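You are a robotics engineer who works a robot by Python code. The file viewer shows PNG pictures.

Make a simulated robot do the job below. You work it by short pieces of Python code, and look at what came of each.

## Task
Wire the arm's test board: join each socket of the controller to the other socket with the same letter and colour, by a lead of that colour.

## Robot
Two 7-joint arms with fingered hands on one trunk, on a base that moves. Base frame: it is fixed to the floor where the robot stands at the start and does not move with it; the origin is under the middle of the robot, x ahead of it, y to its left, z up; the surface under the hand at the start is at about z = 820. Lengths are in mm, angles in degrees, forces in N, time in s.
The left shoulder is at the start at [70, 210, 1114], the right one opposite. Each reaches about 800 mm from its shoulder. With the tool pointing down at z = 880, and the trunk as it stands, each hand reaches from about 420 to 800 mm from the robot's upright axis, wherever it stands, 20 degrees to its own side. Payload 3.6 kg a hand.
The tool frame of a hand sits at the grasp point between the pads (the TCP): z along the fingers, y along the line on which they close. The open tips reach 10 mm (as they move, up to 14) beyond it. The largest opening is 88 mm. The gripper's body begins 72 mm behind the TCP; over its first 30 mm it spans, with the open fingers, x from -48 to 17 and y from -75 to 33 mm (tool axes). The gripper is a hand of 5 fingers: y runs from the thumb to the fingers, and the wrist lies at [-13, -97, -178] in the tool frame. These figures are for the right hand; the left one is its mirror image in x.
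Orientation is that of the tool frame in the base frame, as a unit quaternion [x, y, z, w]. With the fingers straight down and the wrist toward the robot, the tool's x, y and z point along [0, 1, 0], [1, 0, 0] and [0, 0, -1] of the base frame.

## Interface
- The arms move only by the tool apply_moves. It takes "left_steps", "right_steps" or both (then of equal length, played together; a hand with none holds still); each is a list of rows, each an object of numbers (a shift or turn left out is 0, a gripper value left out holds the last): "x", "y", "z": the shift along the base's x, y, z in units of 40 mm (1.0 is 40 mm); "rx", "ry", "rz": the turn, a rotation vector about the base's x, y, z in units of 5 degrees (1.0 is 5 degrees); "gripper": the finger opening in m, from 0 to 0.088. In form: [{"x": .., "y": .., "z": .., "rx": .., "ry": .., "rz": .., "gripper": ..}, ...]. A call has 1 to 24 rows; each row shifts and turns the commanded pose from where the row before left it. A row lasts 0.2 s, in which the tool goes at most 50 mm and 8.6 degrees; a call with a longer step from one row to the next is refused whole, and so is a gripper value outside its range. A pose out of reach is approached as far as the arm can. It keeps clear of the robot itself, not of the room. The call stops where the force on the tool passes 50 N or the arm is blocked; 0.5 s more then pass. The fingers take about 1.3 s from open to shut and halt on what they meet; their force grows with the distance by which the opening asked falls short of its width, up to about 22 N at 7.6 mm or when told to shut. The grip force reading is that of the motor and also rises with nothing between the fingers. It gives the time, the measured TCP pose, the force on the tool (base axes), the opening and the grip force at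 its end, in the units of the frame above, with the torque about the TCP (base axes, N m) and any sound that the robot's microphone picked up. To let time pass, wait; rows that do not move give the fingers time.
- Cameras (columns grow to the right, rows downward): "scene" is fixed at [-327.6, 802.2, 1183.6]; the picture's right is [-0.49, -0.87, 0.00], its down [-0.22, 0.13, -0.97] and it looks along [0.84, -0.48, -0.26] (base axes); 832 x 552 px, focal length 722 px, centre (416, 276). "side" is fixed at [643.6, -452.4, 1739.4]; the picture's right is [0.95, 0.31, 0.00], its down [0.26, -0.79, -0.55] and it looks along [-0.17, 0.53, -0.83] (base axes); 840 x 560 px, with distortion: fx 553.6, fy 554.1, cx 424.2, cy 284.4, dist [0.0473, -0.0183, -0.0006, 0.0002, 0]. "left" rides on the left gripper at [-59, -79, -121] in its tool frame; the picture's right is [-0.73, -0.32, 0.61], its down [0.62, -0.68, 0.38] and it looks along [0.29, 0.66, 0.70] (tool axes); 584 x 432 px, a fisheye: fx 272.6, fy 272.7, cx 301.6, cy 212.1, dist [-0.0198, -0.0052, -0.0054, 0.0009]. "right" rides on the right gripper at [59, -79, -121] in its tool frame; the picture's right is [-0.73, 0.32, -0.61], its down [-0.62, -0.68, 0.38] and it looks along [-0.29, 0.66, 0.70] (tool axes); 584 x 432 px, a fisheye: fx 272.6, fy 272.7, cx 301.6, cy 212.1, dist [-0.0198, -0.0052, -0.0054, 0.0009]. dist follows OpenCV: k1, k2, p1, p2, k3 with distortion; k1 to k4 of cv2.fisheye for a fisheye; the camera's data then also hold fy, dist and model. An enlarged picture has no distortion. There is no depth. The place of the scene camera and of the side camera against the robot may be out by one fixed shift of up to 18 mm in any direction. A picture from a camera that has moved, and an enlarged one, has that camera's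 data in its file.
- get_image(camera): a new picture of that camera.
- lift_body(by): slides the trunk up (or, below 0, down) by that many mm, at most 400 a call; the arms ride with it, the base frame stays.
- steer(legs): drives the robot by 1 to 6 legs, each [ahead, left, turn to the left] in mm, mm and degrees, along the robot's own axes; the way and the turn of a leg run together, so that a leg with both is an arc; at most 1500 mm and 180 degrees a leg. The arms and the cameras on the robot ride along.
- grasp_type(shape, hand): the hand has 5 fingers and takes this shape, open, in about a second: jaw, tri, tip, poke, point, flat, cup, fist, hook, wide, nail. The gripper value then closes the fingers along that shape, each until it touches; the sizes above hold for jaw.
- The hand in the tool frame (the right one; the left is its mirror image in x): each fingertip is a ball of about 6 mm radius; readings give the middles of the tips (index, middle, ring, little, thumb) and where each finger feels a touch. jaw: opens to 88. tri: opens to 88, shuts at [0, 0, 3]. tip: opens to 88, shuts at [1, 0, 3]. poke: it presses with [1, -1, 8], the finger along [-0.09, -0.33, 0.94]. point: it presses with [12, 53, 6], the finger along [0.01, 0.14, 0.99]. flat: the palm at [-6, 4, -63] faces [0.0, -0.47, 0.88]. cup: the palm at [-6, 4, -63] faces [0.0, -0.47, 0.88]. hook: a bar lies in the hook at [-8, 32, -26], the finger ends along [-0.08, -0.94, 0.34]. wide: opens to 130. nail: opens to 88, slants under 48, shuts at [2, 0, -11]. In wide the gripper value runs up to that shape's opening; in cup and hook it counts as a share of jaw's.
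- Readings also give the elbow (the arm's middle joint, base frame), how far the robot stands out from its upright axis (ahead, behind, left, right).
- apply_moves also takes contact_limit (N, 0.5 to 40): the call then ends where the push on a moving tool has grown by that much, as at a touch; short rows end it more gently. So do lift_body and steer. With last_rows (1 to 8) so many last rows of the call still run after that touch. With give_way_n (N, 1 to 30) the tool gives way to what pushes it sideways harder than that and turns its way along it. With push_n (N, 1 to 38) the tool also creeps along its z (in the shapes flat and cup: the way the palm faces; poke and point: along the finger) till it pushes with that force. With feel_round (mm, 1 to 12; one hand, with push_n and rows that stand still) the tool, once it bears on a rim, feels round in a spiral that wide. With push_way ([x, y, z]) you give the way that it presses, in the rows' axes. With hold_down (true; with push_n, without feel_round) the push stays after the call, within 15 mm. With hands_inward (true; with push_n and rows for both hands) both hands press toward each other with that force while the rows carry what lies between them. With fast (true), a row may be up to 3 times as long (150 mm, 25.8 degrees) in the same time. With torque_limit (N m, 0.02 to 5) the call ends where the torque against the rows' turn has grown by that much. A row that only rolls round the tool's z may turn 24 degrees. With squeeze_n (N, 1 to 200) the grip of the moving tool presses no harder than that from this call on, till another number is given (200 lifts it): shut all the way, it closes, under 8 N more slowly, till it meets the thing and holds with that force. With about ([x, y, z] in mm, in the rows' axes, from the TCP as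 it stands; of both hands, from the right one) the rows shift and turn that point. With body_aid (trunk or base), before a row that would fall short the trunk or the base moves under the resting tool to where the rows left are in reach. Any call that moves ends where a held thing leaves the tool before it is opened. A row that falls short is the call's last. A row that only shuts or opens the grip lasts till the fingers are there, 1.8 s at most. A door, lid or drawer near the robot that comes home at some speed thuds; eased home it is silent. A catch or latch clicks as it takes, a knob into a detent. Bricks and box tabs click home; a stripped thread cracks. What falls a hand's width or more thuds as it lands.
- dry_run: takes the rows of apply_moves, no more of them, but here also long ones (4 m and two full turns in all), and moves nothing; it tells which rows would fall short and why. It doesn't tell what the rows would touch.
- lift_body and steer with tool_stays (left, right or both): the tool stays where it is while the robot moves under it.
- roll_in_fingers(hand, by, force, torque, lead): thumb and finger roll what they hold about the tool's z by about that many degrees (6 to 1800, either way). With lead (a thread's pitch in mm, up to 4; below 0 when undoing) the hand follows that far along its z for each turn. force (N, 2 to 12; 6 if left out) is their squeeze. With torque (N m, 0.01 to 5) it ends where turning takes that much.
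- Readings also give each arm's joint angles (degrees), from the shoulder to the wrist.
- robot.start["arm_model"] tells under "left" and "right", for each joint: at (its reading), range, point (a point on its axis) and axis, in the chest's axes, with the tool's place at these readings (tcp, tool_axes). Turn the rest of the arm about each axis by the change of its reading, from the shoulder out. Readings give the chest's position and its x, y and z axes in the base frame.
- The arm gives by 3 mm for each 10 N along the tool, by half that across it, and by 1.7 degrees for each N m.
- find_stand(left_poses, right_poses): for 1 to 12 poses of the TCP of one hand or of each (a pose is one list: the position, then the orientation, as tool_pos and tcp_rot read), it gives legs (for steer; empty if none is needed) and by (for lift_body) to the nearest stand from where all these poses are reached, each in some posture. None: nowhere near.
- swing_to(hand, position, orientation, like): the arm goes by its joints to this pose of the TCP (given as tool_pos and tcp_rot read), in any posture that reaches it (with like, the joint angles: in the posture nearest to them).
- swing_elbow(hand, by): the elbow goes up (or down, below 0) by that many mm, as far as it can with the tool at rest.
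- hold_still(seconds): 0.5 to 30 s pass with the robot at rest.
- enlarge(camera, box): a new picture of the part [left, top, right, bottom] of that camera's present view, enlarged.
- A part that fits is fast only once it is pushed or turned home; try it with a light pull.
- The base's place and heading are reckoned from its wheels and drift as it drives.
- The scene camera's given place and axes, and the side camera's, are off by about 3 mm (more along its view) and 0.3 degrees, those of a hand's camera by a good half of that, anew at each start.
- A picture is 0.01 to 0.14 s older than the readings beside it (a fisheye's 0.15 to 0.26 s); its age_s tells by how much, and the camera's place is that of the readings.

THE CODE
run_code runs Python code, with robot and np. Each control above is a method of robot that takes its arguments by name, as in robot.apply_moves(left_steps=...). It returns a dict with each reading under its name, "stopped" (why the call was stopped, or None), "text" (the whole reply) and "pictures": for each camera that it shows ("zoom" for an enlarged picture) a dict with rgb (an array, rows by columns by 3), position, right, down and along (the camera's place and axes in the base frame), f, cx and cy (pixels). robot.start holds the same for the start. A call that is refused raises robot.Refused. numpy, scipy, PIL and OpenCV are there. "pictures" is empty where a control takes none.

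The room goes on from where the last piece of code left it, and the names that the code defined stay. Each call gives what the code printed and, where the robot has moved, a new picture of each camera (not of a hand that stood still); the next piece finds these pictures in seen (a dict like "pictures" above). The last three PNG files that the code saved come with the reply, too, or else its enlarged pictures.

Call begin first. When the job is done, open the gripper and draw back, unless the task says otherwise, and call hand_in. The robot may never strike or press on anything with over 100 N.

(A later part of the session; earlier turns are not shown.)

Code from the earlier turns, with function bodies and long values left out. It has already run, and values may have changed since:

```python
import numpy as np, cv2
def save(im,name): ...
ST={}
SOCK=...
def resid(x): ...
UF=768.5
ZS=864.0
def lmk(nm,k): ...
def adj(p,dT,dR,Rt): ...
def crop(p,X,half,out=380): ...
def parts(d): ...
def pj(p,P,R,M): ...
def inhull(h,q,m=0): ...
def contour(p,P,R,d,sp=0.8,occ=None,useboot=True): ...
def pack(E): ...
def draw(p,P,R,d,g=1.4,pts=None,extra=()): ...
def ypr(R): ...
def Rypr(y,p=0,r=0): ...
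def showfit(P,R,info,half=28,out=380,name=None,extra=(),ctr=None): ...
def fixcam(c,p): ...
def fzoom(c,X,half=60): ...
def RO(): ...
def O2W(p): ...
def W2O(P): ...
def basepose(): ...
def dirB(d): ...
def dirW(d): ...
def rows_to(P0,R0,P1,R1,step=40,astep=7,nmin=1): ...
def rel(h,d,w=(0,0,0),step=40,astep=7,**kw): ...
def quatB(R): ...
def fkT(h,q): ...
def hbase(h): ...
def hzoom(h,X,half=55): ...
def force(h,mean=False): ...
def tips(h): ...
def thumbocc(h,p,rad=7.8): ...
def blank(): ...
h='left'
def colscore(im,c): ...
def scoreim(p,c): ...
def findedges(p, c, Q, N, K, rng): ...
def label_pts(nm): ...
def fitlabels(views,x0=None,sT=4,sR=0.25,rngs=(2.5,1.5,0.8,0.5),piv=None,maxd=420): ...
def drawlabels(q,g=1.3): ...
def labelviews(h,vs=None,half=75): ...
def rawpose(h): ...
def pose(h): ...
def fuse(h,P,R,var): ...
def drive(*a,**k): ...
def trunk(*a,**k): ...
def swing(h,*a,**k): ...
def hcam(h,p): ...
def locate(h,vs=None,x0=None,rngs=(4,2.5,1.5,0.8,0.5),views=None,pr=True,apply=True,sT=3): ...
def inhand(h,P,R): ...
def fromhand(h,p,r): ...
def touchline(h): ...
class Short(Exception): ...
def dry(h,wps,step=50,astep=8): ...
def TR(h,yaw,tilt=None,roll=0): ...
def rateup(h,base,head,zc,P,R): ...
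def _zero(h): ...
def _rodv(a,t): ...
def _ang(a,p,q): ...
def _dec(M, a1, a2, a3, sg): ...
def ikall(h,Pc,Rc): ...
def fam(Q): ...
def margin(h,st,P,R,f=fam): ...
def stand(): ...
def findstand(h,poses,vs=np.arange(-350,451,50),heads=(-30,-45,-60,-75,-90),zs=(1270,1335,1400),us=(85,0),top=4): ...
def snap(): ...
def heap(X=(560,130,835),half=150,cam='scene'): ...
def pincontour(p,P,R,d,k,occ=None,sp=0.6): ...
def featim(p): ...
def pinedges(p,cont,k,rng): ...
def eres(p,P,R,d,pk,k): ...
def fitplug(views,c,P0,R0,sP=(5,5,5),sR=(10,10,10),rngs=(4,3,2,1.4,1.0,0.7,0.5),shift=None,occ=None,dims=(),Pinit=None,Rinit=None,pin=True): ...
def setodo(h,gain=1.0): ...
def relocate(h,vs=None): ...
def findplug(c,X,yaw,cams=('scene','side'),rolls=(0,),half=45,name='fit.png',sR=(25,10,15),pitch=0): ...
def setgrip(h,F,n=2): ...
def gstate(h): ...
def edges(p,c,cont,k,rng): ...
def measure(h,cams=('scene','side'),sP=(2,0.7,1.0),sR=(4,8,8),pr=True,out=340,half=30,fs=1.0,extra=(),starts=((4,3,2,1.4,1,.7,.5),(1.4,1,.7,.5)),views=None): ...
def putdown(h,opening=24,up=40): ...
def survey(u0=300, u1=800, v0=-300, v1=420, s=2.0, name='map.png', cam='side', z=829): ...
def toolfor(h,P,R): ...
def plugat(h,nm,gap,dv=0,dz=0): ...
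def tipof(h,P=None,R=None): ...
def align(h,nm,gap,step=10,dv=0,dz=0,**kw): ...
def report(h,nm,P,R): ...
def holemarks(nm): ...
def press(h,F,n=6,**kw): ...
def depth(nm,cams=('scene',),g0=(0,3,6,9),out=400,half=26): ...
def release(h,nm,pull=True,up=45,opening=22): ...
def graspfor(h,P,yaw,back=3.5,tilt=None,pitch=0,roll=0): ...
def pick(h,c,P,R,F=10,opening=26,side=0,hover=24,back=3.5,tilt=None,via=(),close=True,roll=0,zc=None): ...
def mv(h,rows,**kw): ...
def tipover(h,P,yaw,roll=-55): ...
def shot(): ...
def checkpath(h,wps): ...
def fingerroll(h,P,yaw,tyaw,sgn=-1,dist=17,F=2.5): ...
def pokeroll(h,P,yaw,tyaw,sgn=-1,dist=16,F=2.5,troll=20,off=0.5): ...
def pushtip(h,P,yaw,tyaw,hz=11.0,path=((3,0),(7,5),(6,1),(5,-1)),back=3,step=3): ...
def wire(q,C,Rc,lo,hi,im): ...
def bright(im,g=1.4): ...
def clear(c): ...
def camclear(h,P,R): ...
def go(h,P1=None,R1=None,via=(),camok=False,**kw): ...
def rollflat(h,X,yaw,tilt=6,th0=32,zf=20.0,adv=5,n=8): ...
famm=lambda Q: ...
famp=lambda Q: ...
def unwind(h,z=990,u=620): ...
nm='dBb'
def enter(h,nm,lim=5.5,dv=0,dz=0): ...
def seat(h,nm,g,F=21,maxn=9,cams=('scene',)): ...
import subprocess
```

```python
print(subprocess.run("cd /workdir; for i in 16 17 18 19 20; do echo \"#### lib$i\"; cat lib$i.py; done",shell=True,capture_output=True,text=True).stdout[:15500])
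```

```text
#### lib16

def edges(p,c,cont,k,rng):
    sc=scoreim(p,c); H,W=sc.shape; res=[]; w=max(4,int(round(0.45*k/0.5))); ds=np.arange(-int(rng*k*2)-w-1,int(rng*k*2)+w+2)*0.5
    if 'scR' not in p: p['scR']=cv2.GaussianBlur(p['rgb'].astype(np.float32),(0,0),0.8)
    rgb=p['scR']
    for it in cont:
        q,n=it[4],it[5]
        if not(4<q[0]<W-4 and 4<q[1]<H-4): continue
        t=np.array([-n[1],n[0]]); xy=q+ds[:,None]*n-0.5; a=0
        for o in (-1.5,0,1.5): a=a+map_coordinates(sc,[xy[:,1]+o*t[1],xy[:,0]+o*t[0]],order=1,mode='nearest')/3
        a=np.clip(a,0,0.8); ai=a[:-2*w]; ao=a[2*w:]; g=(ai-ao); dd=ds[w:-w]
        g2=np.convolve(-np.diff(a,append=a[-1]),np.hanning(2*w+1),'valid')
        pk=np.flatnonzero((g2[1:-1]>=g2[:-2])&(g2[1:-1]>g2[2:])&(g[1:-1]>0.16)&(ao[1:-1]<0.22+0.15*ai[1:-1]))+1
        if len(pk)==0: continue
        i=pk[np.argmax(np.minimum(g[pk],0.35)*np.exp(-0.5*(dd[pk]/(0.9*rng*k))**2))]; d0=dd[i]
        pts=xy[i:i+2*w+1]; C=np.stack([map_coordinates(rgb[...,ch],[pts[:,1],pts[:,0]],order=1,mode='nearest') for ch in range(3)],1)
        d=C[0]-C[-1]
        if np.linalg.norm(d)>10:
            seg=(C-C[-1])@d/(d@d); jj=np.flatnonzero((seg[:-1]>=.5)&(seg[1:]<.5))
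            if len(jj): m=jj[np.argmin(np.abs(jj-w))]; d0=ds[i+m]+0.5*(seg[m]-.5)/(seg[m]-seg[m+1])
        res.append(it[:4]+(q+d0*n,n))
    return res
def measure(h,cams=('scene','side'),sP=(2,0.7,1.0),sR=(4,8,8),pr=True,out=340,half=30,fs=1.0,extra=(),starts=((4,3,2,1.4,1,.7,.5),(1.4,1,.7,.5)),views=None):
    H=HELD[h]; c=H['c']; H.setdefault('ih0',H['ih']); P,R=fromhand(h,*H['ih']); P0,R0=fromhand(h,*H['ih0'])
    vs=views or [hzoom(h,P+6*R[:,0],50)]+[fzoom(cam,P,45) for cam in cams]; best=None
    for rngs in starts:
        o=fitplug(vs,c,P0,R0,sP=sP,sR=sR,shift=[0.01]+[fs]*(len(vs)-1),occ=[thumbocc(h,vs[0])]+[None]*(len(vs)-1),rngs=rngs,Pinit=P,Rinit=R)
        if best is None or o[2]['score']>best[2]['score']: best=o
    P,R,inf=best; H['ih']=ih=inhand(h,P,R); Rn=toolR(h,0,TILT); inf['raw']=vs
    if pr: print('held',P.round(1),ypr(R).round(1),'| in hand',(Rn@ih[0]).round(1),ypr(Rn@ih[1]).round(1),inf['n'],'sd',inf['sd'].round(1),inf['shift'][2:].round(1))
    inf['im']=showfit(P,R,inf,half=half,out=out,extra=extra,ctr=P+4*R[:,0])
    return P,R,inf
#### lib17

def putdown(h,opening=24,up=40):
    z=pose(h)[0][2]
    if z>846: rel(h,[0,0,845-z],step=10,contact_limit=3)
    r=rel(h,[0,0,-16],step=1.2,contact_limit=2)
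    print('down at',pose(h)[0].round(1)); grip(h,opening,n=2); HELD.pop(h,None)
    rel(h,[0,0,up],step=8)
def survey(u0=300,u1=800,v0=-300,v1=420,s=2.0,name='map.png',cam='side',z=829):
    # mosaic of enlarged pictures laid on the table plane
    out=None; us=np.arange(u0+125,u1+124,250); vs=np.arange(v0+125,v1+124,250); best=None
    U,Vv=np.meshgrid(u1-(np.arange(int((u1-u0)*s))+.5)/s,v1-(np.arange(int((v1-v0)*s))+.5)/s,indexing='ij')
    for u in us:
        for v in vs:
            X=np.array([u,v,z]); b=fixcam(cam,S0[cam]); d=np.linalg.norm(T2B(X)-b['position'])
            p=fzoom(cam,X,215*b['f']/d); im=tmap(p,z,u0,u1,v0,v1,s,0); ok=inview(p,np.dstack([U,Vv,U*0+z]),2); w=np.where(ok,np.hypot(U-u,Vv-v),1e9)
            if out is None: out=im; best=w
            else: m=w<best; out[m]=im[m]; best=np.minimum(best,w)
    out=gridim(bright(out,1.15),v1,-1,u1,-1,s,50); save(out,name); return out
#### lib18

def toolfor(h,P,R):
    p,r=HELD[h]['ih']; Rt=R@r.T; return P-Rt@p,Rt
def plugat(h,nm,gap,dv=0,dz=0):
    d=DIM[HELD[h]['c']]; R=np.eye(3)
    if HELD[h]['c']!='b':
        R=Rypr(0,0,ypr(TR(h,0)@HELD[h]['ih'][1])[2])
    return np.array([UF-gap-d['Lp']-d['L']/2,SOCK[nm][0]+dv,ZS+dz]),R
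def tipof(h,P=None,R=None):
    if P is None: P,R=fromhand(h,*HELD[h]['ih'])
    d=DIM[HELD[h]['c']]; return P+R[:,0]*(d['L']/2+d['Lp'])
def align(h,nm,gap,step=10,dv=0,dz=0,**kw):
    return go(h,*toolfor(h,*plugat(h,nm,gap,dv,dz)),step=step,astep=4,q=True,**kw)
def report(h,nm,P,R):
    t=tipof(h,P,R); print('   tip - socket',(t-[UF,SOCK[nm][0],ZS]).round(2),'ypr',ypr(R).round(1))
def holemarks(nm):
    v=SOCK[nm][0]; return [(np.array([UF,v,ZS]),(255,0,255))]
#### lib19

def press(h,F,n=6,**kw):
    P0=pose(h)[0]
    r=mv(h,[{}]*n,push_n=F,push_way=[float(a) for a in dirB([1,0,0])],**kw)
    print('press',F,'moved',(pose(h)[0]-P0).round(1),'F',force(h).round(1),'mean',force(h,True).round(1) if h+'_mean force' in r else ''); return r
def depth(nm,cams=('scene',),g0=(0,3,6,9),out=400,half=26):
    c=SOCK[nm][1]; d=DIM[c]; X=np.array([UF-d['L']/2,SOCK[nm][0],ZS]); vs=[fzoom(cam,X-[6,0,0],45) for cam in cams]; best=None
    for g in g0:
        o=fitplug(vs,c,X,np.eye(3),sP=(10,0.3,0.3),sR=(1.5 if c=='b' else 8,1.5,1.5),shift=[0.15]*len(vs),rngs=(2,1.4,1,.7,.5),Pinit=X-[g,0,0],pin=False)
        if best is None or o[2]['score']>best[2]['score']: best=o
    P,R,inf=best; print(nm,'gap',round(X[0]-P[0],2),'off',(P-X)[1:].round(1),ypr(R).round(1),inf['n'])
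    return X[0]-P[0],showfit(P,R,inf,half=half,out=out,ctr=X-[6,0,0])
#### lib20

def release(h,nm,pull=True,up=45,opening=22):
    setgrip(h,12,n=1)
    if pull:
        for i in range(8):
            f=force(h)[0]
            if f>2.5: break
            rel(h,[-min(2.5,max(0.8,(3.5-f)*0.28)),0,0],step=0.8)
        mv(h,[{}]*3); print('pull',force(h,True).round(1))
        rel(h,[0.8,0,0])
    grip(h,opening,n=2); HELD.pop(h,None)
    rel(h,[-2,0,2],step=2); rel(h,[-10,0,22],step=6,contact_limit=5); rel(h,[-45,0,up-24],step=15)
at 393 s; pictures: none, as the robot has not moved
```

```python
print(subprocess.run("cd /workdir; for i in 21 22 23 24 25; do echo \"#### lib$i\"; cat lib$i.py; done",shell=True,capture_output=True,text=True).stdout[:15500])
```

```text
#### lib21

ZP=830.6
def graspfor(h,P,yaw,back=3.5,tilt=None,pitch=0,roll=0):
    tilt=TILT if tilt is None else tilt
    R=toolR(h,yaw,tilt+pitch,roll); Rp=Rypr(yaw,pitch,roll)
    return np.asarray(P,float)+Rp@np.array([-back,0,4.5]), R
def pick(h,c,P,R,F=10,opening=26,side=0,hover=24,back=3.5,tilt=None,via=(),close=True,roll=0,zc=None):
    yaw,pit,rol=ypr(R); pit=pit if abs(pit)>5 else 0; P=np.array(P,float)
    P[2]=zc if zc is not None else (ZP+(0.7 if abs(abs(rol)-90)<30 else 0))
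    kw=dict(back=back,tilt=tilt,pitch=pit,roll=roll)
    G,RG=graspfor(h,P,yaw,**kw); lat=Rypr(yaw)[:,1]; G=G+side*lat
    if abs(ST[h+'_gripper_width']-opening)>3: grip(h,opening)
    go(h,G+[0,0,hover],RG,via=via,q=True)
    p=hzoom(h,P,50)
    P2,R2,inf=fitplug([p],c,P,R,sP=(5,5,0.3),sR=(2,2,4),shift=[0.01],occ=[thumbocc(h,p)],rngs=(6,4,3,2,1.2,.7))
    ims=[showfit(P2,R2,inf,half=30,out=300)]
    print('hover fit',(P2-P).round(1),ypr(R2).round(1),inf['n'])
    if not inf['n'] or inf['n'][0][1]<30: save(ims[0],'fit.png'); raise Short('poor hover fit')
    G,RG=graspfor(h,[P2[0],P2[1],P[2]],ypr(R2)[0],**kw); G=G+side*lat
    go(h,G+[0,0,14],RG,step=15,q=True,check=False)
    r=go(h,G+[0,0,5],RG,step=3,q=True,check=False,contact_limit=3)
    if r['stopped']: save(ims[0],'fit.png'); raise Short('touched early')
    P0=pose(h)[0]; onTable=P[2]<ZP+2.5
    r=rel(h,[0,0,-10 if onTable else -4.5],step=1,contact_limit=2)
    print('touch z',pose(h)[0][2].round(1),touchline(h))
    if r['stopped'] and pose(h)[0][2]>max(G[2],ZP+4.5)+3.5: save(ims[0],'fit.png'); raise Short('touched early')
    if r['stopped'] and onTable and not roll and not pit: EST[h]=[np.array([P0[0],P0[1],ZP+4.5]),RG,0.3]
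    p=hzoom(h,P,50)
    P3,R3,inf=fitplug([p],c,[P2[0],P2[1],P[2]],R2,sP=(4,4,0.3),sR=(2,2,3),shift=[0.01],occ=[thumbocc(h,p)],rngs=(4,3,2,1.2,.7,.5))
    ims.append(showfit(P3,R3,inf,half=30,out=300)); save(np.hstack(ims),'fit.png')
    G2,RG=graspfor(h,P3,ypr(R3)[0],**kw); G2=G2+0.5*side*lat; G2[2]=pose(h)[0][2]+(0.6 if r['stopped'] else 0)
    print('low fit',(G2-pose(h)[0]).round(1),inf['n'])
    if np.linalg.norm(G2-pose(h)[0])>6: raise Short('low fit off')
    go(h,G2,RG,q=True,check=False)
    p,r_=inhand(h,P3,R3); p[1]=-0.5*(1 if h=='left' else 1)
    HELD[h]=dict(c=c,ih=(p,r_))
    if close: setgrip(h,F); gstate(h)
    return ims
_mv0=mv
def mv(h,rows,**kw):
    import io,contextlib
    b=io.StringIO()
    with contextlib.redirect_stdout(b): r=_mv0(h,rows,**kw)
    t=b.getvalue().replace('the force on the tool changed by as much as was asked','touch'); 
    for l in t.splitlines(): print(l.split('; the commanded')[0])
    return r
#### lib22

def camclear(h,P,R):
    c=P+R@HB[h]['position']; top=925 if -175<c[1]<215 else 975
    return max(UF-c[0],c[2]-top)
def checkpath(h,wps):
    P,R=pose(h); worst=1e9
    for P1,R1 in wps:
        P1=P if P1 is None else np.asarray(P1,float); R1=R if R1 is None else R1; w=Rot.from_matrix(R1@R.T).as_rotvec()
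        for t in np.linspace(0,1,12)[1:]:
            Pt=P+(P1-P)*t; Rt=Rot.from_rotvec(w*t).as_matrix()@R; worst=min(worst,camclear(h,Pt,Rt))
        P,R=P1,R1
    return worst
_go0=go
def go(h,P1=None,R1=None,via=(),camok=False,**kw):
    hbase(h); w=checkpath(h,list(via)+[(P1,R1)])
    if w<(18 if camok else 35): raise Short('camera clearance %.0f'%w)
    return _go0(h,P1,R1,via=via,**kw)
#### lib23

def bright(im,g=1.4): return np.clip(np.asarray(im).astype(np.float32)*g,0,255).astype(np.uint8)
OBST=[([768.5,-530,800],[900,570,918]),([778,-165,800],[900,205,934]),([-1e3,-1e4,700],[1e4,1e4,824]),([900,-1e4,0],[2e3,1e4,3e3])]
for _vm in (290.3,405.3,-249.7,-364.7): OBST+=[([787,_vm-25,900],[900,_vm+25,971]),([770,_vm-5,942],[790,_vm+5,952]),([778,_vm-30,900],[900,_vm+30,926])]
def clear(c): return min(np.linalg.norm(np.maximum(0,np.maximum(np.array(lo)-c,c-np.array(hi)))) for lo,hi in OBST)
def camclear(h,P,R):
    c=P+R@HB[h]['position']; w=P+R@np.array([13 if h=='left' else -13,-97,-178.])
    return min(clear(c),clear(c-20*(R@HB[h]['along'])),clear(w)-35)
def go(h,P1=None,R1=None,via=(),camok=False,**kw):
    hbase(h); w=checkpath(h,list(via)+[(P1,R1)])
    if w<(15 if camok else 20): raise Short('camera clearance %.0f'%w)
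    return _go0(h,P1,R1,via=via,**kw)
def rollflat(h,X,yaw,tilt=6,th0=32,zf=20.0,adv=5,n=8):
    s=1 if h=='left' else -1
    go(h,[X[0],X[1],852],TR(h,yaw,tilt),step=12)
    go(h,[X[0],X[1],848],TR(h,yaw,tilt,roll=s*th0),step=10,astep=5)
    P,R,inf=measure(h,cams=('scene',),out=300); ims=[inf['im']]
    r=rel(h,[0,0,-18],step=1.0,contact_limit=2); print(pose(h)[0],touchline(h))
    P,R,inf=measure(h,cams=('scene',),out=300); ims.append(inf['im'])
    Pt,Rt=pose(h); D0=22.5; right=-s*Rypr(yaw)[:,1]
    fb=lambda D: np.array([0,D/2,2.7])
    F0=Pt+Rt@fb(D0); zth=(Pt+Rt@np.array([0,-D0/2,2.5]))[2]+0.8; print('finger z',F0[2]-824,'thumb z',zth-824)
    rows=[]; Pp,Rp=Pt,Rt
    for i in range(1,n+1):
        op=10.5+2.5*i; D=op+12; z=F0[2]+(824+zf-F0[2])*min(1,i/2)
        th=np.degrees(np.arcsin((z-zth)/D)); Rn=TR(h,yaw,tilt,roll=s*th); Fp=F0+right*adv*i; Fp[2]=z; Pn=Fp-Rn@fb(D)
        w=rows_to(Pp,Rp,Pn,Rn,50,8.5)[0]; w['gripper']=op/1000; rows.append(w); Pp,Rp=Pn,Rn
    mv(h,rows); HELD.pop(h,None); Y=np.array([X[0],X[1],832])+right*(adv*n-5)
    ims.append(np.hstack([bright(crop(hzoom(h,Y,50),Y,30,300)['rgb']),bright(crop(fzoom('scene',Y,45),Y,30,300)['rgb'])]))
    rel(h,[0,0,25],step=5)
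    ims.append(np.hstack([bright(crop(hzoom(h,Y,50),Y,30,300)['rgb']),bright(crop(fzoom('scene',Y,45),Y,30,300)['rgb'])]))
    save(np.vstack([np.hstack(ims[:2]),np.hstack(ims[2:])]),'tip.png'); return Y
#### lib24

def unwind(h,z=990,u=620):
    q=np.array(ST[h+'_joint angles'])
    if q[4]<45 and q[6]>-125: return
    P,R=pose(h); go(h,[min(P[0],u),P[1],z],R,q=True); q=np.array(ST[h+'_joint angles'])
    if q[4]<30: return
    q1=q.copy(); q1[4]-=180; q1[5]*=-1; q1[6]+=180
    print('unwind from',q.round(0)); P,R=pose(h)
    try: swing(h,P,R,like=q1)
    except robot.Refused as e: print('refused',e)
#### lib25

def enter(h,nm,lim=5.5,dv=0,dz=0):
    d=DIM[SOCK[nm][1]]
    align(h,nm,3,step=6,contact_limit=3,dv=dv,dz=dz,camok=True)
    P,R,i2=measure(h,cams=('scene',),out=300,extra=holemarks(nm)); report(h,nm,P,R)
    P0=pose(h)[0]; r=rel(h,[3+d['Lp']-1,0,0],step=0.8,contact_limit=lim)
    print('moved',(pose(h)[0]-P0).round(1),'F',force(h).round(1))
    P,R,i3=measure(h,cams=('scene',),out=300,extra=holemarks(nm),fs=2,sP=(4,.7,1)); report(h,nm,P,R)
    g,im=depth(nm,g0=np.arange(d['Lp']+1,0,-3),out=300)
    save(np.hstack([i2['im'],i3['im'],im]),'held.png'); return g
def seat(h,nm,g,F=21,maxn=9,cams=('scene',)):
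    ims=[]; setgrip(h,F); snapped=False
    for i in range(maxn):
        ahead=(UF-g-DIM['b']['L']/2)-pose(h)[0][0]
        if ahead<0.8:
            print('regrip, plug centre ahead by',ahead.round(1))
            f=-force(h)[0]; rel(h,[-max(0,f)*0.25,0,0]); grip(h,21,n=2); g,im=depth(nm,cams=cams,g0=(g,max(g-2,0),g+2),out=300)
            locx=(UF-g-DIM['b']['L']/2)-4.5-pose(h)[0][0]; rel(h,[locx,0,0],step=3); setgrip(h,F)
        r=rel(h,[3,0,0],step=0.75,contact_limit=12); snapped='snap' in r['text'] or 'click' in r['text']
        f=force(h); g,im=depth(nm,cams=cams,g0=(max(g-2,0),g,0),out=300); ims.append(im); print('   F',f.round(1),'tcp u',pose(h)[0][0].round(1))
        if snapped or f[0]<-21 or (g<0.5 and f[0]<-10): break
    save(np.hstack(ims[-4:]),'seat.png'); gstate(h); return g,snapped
at 393 s; pictures: none, as the robot has not moved
```

```python
print(subprocess.run("cd /workdir; for i in 0 1 2 3 4 5 6 7; do echo \"#### lib$i\"; cat lib$i.py; done",shell=True,capture_output=True,text=True).stdout[:15500])
```

```text
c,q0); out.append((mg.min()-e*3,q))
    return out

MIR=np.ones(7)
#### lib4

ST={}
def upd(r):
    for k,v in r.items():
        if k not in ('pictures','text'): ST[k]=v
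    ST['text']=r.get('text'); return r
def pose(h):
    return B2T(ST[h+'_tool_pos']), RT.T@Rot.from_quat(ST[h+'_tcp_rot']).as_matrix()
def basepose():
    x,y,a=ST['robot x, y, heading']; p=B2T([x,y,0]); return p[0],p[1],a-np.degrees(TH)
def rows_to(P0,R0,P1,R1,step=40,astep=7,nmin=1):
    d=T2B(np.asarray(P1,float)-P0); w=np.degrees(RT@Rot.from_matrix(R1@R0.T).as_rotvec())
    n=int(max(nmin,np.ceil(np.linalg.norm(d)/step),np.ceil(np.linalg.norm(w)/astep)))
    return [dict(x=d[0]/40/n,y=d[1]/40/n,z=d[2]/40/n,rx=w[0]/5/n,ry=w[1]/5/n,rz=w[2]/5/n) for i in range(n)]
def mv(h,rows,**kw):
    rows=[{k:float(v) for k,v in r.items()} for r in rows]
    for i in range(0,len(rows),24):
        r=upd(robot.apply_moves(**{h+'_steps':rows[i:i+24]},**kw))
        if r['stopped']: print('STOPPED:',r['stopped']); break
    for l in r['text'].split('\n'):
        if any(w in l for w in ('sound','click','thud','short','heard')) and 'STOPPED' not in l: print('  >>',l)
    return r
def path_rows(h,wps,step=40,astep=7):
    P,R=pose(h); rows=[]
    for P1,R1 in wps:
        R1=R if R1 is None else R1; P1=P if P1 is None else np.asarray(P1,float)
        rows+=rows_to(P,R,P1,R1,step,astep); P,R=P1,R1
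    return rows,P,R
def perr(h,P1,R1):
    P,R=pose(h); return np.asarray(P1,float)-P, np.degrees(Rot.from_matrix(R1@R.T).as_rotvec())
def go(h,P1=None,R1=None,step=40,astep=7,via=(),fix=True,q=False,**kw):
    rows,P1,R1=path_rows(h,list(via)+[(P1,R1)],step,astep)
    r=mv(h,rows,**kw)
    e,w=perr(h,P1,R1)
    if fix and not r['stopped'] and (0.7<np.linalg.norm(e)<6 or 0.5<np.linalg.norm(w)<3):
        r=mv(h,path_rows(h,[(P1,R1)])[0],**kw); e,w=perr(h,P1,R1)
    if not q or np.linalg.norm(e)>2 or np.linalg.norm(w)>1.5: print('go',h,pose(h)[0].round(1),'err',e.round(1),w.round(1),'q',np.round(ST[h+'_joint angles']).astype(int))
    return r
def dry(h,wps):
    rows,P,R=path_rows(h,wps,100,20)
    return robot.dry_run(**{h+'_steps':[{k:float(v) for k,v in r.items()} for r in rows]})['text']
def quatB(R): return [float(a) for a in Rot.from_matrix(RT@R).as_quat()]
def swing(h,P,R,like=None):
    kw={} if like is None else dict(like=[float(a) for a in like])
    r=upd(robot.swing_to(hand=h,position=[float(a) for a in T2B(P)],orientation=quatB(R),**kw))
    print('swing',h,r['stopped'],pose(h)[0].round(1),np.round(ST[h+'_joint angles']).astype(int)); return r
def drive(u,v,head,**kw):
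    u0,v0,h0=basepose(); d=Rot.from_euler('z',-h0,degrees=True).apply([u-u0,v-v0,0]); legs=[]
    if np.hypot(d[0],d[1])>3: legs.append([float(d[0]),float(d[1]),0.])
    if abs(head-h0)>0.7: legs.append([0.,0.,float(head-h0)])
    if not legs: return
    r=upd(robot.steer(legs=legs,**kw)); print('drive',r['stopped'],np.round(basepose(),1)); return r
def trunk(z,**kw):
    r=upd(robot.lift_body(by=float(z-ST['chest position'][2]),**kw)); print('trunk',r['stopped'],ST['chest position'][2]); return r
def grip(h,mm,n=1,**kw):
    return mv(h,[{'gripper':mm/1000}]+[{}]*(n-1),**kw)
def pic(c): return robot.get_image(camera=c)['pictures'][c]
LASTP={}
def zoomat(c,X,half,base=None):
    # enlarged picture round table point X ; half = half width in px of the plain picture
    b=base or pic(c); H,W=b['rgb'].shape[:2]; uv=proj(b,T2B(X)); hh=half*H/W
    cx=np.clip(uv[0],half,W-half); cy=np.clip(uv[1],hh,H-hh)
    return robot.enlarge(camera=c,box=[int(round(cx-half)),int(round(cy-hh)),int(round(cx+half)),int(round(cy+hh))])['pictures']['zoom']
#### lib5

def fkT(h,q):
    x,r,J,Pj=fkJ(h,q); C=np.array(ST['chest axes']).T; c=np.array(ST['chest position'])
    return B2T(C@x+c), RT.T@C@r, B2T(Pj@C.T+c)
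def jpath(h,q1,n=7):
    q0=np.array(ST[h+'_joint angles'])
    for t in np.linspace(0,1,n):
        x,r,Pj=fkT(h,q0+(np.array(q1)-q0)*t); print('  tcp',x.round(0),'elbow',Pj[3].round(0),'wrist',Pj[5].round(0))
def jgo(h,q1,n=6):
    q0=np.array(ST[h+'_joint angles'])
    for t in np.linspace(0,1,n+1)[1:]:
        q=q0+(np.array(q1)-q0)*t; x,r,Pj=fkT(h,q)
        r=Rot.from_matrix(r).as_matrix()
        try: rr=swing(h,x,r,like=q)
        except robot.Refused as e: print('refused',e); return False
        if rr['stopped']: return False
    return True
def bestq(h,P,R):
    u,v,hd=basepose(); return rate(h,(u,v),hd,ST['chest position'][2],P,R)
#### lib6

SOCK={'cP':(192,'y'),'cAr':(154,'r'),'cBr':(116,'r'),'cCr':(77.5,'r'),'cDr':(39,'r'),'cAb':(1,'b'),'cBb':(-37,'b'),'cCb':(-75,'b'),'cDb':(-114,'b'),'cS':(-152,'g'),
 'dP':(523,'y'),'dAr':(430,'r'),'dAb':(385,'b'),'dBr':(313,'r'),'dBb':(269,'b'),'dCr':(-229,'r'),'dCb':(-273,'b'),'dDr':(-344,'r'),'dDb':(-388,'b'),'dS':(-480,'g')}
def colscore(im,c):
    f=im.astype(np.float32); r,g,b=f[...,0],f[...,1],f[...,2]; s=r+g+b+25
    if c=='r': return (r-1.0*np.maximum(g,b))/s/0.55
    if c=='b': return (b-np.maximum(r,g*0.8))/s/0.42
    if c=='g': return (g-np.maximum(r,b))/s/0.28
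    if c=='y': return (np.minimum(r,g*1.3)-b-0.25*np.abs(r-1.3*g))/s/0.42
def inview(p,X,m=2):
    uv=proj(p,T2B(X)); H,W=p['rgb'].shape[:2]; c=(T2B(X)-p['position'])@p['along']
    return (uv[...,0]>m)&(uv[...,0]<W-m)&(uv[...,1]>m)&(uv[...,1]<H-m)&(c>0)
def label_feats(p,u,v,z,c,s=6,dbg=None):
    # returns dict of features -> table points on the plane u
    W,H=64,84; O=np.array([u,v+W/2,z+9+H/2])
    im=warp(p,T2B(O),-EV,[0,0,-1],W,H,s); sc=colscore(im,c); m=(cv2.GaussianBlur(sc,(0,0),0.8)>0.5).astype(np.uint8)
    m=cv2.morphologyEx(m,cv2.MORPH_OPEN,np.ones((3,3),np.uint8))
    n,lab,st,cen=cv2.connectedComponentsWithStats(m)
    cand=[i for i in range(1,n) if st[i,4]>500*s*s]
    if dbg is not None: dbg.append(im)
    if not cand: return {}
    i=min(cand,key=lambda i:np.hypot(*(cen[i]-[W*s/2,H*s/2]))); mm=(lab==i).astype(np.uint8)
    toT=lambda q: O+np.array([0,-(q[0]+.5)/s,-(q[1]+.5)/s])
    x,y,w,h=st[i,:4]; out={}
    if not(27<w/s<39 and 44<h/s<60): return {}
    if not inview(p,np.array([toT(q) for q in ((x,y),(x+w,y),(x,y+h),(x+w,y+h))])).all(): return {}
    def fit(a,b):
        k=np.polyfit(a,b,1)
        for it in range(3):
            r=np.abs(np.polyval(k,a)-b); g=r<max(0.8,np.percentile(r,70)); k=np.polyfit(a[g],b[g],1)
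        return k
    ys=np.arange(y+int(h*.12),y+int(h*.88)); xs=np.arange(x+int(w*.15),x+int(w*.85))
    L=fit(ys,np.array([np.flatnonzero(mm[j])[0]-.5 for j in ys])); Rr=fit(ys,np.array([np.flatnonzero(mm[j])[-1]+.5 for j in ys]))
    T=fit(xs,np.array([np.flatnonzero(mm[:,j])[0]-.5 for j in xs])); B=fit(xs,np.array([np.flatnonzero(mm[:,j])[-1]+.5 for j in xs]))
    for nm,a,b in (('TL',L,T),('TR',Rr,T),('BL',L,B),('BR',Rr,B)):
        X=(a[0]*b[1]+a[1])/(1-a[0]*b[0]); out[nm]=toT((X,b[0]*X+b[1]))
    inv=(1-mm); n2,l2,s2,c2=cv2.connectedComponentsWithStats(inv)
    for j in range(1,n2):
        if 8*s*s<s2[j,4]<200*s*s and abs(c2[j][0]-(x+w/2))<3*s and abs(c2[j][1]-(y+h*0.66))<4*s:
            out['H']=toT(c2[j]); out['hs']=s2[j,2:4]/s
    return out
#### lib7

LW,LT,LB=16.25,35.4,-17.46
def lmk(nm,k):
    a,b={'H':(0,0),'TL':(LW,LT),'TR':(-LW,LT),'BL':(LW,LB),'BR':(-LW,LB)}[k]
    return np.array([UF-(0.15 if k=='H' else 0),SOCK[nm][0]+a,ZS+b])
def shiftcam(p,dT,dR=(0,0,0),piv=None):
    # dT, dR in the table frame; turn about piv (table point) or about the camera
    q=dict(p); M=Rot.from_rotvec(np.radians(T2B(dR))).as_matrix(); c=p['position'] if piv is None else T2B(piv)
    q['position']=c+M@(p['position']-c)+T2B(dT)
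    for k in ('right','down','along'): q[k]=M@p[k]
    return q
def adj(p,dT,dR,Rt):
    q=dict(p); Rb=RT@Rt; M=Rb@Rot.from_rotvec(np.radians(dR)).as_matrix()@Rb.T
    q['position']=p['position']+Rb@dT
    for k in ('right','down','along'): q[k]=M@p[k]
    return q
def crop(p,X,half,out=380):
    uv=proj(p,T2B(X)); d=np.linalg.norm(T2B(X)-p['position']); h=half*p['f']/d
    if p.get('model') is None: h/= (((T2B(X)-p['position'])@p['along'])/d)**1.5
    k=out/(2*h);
at 393 s; pictures: none, as the robot has not moved
```

```python
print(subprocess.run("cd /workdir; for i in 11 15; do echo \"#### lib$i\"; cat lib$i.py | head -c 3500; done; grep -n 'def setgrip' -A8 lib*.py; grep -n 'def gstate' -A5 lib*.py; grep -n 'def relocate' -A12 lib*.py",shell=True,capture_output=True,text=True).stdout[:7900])
```

```text
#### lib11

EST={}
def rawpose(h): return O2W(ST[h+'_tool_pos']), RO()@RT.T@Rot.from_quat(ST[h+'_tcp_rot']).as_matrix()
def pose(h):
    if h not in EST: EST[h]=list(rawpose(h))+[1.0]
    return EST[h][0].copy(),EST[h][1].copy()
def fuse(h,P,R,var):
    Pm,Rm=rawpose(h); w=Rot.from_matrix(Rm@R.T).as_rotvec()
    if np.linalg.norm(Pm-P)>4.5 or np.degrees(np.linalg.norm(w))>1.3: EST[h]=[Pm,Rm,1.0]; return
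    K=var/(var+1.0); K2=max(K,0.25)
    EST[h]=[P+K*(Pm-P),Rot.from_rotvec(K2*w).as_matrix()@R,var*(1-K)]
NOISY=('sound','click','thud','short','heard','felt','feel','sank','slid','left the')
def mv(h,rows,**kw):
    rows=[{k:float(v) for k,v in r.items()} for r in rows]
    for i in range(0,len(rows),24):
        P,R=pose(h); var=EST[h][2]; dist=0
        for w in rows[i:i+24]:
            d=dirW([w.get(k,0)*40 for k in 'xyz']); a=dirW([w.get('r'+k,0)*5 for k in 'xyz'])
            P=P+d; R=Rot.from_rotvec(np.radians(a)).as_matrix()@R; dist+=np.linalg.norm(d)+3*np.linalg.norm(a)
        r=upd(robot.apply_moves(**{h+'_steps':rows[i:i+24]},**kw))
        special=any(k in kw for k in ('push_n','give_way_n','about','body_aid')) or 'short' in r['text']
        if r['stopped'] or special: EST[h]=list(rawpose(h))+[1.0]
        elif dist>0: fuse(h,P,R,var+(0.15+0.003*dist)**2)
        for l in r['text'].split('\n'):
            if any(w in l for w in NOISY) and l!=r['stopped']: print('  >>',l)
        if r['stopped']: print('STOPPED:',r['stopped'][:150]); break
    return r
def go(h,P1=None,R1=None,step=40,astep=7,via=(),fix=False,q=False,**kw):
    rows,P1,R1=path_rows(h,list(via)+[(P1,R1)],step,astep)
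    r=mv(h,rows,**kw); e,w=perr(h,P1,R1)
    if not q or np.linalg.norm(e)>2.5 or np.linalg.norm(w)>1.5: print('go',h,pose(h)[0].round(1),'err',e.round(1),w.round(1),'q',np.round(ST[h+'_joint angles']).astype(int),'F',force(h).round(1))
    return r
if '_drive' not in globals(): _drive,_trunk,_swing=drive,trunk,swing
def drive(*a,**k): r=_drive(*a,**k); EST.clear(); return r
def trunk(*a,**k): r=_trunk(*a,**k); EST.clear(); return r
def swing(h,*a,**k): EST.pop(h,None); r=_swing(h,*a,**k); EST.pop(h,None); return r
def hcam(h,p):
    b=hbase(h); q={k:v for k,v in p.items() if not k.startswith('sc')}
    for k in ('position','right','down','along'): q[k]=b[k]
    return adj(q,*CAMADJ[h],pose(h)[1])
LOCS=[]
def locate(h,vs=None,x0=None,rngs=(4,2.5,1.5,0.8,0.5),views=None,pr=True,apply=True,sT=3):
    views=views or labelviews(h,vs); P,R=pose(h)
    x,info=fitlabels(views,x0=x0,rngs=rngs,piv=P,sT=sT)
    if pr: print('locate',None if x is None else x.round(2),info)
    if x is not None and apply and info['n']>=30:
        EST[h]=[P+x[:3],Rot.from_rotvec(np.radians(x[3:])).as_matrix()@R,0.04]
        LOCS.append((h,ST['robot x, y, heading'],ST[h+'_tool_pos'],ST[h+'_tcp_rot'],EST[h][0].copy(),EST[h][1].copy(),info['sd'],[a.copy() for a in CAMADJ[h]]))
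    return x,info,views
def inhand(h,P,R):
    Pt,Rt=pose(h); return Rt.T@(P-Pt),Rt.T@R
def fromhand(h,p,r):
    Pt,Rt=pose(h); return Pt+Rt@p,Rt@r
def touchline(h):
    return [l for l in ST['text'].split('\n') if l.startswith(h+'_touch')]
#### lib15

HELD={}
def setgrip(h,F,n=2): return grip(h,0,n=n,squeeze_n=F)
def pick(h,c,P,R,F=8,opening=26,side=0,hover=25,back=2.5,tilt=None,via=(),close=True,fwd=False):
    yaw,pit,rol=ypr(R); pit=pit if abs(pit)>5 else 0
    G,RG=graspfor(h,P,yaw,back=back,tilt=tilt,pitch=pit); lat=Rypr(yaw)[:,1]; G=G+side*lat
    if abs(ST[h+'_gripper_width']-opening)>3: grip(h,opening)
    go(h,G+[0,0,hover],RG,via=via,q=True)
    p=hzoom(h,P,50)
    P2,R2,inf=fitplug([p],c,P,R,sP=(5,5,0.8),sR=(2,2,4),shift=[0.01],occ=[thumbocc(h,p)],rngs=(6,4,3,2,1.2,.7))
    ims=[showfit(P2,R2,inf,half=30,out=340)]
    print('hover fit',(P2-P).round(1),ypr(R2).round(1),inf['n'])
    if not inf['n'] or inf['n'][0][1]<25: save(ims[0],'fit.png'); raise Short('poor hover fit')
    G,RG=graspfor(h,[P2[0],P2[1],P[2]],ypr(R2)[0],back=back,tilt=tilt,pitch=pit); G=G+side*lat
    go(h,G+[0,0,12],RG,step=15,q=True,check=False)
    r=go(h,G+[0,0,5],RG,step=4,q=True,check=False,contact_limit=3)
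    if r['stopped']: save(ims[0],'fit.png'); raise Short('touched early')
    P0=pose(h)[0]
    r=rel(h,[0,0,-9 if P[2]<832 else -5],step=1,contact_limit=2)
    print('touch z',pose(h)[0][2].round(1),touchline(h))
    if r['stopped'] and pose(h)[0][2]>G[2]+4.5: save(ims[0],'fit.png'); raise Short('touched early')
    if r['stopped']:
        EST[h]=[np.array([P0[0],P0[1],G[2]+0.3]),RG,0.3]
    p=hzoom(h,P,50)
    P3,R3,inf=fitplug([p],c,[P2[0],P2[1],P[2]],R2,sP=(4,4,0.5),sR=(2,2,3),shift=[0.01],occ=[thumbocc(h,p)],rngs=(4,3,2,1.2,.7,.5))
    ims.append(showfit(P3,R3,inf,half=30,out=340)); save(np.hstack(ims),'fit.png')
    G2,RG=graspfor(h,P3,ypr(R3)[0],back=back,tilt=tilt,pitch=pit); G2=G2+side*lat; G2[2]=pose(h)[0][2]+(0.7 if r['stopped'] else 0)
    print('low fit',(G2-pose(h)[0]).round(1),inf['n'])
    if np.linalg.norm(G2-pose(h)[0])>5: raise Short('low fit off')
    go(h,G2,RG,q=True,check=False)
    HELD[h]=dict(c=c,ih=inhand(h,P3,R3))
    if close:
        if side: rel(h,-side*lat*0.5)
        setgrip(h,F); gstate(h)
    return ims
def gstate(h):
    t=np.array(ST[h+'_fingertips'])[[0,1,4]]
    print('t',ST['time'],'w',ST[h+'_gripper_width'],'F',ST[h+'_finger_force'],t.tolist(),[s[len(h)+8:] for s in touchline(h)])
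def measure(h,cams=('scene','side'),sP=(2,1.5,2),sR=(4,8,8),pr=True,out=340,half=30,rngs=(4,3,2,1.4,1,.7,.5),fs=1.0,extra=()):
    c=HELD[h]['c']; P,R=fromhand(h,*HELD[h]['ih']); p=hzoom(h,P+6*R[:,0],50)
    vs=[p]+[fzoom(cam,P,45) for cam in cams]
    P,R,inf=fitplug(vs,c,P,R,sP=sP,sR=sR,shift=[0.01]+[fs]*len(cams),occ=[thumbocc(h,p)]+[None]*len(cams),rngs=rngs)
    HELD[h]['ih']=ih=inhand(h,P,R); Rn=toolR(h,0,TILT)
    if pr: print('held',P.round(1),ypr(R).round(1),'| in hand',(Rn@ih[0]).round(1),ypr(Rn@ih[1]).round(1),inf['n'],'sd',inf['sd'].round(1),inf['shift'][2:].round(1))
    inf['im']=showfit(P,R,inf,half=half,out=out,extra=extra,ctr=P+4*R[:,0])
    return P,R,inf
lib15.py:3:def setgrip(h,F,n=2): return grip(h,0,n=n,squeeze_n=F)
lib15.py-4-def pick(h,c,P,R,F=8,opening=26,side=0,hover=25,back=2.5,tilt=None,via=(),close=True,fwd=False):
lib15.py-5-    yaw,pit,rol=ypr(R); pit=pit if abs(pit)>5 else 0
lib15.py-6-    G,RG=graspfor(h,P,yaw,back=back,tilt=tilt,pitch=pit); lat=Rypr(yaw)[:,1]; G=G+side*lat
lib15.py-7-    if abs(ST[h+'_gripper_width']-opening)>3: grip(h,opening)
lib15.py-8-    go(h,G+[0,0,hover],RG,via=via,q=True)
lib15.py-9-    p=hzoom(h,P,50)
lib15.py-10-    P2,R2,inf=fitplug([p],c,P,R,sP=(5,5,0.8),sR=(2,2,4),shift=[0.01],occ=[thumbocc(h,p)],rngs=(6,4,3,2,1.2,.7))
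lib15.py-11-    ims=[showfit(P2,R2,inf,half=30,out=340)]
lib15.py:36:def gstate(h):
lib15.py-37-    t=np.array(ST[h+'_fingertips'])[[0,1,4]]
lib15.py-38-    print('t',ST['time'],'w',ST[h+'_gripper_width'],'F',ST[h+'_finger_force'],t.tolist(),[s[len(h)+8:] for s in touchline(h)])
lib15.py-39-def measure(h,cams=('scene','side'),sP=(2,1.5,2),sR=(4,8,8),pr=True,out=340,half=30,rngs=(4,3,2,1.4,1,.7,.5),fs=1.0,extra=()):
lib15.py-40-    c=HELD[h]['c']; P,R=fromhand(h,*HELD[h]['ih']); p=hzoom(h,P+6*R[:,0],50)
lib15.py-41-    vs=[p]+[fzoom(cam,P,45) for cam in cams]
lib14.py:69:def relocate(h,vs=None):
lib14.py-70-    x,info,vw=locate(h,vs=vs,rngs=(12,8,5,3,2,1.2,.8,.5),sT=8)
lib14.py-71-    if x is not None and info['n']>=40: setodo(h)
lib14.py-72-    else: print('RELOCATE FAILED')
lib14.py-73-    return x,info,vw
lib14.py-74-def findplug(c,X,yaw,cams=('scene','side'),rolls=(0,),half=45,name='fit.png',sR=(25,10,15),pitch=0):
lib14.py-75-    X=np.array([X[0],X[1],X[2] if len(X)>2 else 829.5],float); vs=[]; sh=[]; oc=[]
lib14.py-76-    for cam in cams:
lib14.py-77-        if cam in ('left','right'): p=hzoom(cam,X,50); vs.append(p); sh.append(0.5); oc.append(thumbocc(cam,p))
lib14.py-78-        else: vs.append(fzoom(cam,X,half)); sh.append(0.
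at 393 s; pictures: none, as the robot has not moved
```

```python
print(ST['text'][:2500]); print(pose(h)[0], force(h))
g,im=depth('dBb',cams=('scene','side'),g0=(0,2,4,6),out=400)
p=hzoom(h,[UF-15,SOCK['dBb'][0],ZS],60)
save(np.hstack([im,bright(crop(p,[UF-15,SOCK['dBb'][0],ZS],35,400)['rgb'])]),'a.png')
```

```text
time: 392.9
left_tool_pos: [591.8, 537.0, 868.7]
left_tcp_rot: [-0.207, 0.972, 0.06, 0.091]
left_ft_force: [-6.4, -4.1, -0.4]
left_ft_torque: [-0.03, 0.02, -0.02]
left_gripper_width: 9.9
left_finger_force: 21.2
left_shape: tri
left_fingertips: [[-5.3, 10.1, 3.8], [9.1, 9.7, 2.8], [20.8, -4.1, -54.7], [30.8, -5.2, -58.9], [1.9, -11.9, 2.1]]
left_touch: [[-4.8, 6.7, 2.7], [8.3, 6.1, 3.2], -, -, [2.4, -8.1, 1.8]]
left_joint angles: [46.4, 37.8, 124.1, 67.3, -86.3, -37.3, 56.2]
left_elbow: [505.5, 152.7, 1122.4]
right_tool_pos: [-25.4, -359.4, 558.6]
right_tcp_rot: [0.882, 0.393, -0.106, -0.237]
right_ft_force: [-0.1, -0.1, 0.8]
right_ft_torque: [0.01, 0.01, -0.01]
right_gripper_width: 9.9
right_finger_force: 0.0
right_shape: tri
right_fingertips: [[7.8, 10.6, 3.9], [-7.1, 10.9, 2.8], [-21.0, -6.1, -47.2], [-31.1, -6.4, -51.6], [0.0, -12.3, 2.2]]
right_joint angles: [16.1, 39.9, -99.8, 56.7, 10.1, -16.2, 87.8]
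right_elbow: [-95.2, -381.6, 1044.9]
left joints allow a turn about the tool's z of: [10.0, -50.0]
trunk travel left (down, up): [-826.0, 114.0]
robot x, y, heading: [58.2, -6.4, -42.1]
stands out: [299.0, 267.0, 781.0, 451.0]
chest position: [62.6, -7.2, 1290.6]
chest axes: [[0.7416, -0.6708, -0.0007], [0.6708, 0.7416, 0.0005], [0.0002, -0.0008, 1.0]]
[753.23 269.48 872.21] [-7.48 -1.33 -0.4 ]
dBb gap 2.32 off [-0.1  0.4] [ 1.1 -1.3 -0.4] [(0, 20, 0, 70), (1, 0, 0, 89)]
at 393 s; pictures: a.png
```

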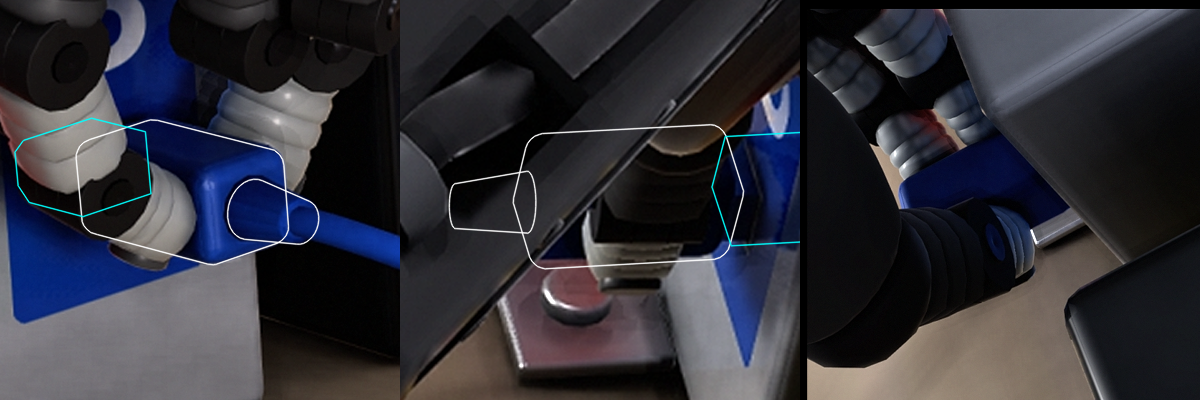

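```python
ims=[]
for i in range(3):
    r=rel(h,[2.5,0,0],step=0.7,contact_limit=12); f=force(h)
    g,im=depth('dBb',g0=(0,1.5,3),out=300); ims.append(im)
    print('F',f.round(1),'tcp',pose(h)[0].round(1)); gstate(h)
    if 'snap' in r['text'] or 'click' in r['text'] or f[0]<-19: break
save(np.hstack(ims),'seat.png')
```

```text
dBb gap 1.8 off [-0.2  0.3] [ 0.7 -1.4 -0.2] [(0, 20, 0, 69)]
F [-10.7  -0.4   0.3] tcp [755.3 269.7 872.3]
t 394.2 w 9.7 F 20.7 [[-5.3, 10.1, 3.8], [9.1, 9.7, 2.8], [1.9, -11.9, 2.1]] ['[[-5.8, 5.7, 2.3], [8.7, 6.7, 3.3], -, -, [2.9, -7.7, 1.9]]']
dBb gap 0.43 off [-0.1  0.3] [ 0.7 -1.3 -0.3] [(0, 20, 0, 69)]
F [-12.5  -0.6   0. ] tcp [757.4 269.6 872.3]
t 395.3 w 9.7 F 20.6 [[-5.3, 10.1, 3.8], [9.1, 9.7, 2.8], [1.9, -11.9, 2.1]] ['[[-4.6, 5.9, 2.2], [9.6, 6.9, 2.9], -, -, [2.8, -7.8, 2.0]]']
  >> heard: snap
dBb gap -0.85 off [-0.2  0.5] [ 0.9 -1.7 -0.1] [(0, 16, 0, 69)]
F [-16.5   0.6   0.3] tcp [759.4 269.5 872.4]
t 396.6 w 9.9 F 20.9 [[-5.3, 10.1, 3.8], [9.1, 9.7, 2.8], [1.9, -11.9, 2.1]] ['[[-4.7, 6.2, 3.2], [9.1, 7.5, 3.0], -, -, [3.2, -8.1, 2.6]]']
at 397 s; pictures: scene, left, side, seat.png
```

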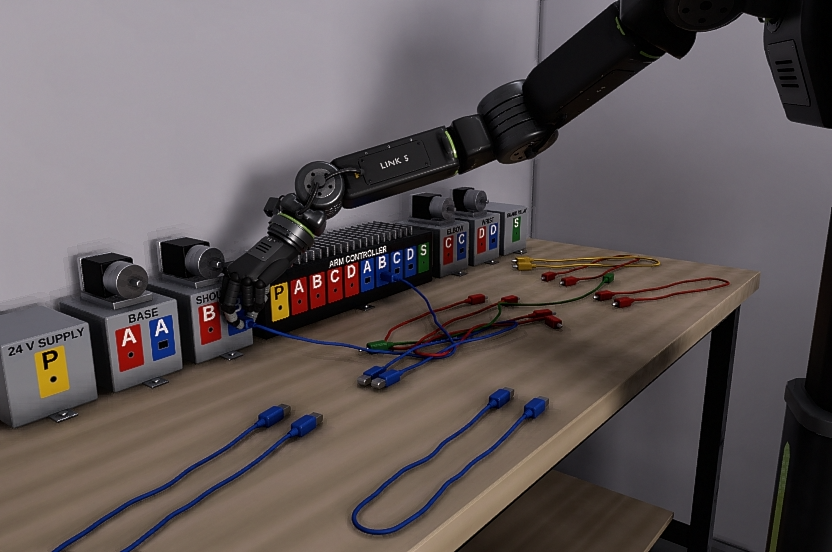

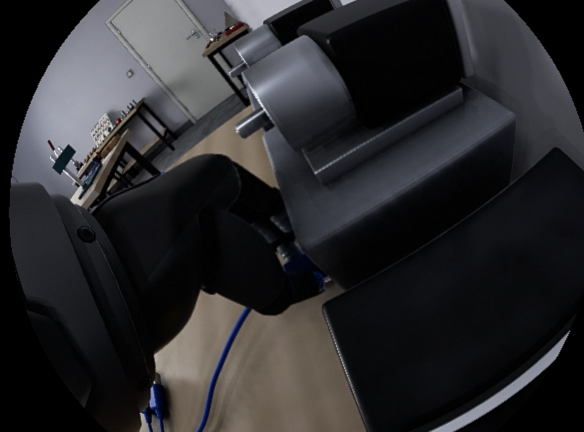

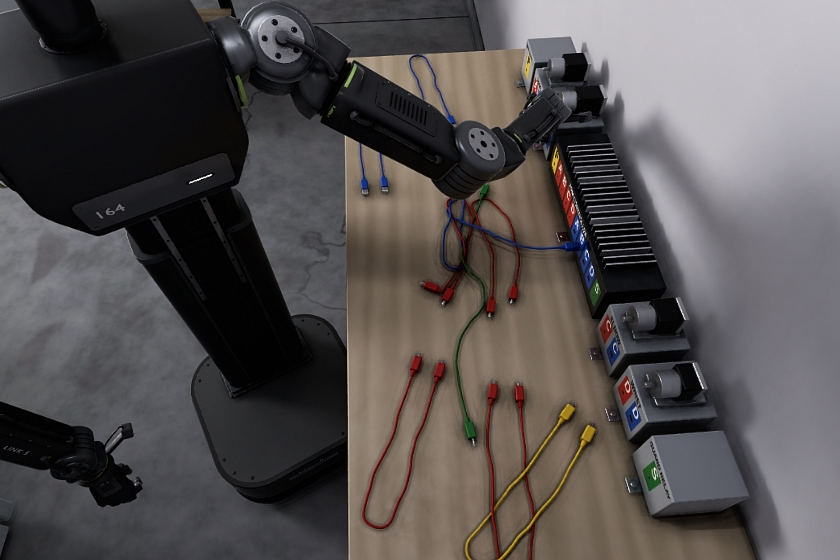

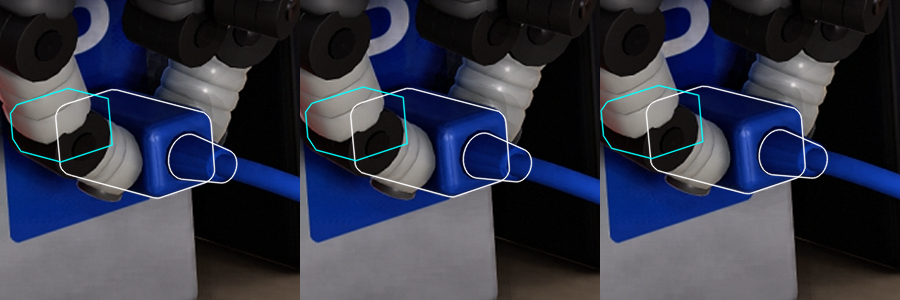

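```python
rel(h,[-3.5,0,0],step=1.2); print(force(h))
release(h,'dBb',pull=False)
g,im=depth('dBb',cams=('scene','side'),g0=(0,1.5,3),out=300); g2,im2=depth('cBb',cams=('scene','side'),g0=(0,1.5,3),out=300)
save(np.hstack([im,im2]),'seat.png')
go(h,[640,280,960],TR(h,0))
print(stand())
```

```text
[-10.29  -0.27   0.5 ]
dBb gap 0.52 off [-0.   0.4] [ 0.4 -0.6 -0.1] [(0, 18, 0, 70), (1, 76, 0, 89)]
cBb gap 0.84 off [ 0.4 -0.1] [-0.9  1.1 -0.7] [(0, 21, 0, 79), (1, 47, 0, 90)]
go left [640.5 279.4 960.1] err [-0.5  0.6 -0.1] [-0.   0.2 -0. ] q [ 60  34 120 108 -55 -49   7] F [0.2 0.9 0.4]
(np.float64(50.69741450544879), np.float64(-27.115863444447655), np.float64(-64.66747690099551), np.float64(1294.7334021424883))
at 406 s; pictures: scene, left, side, seat.png
```

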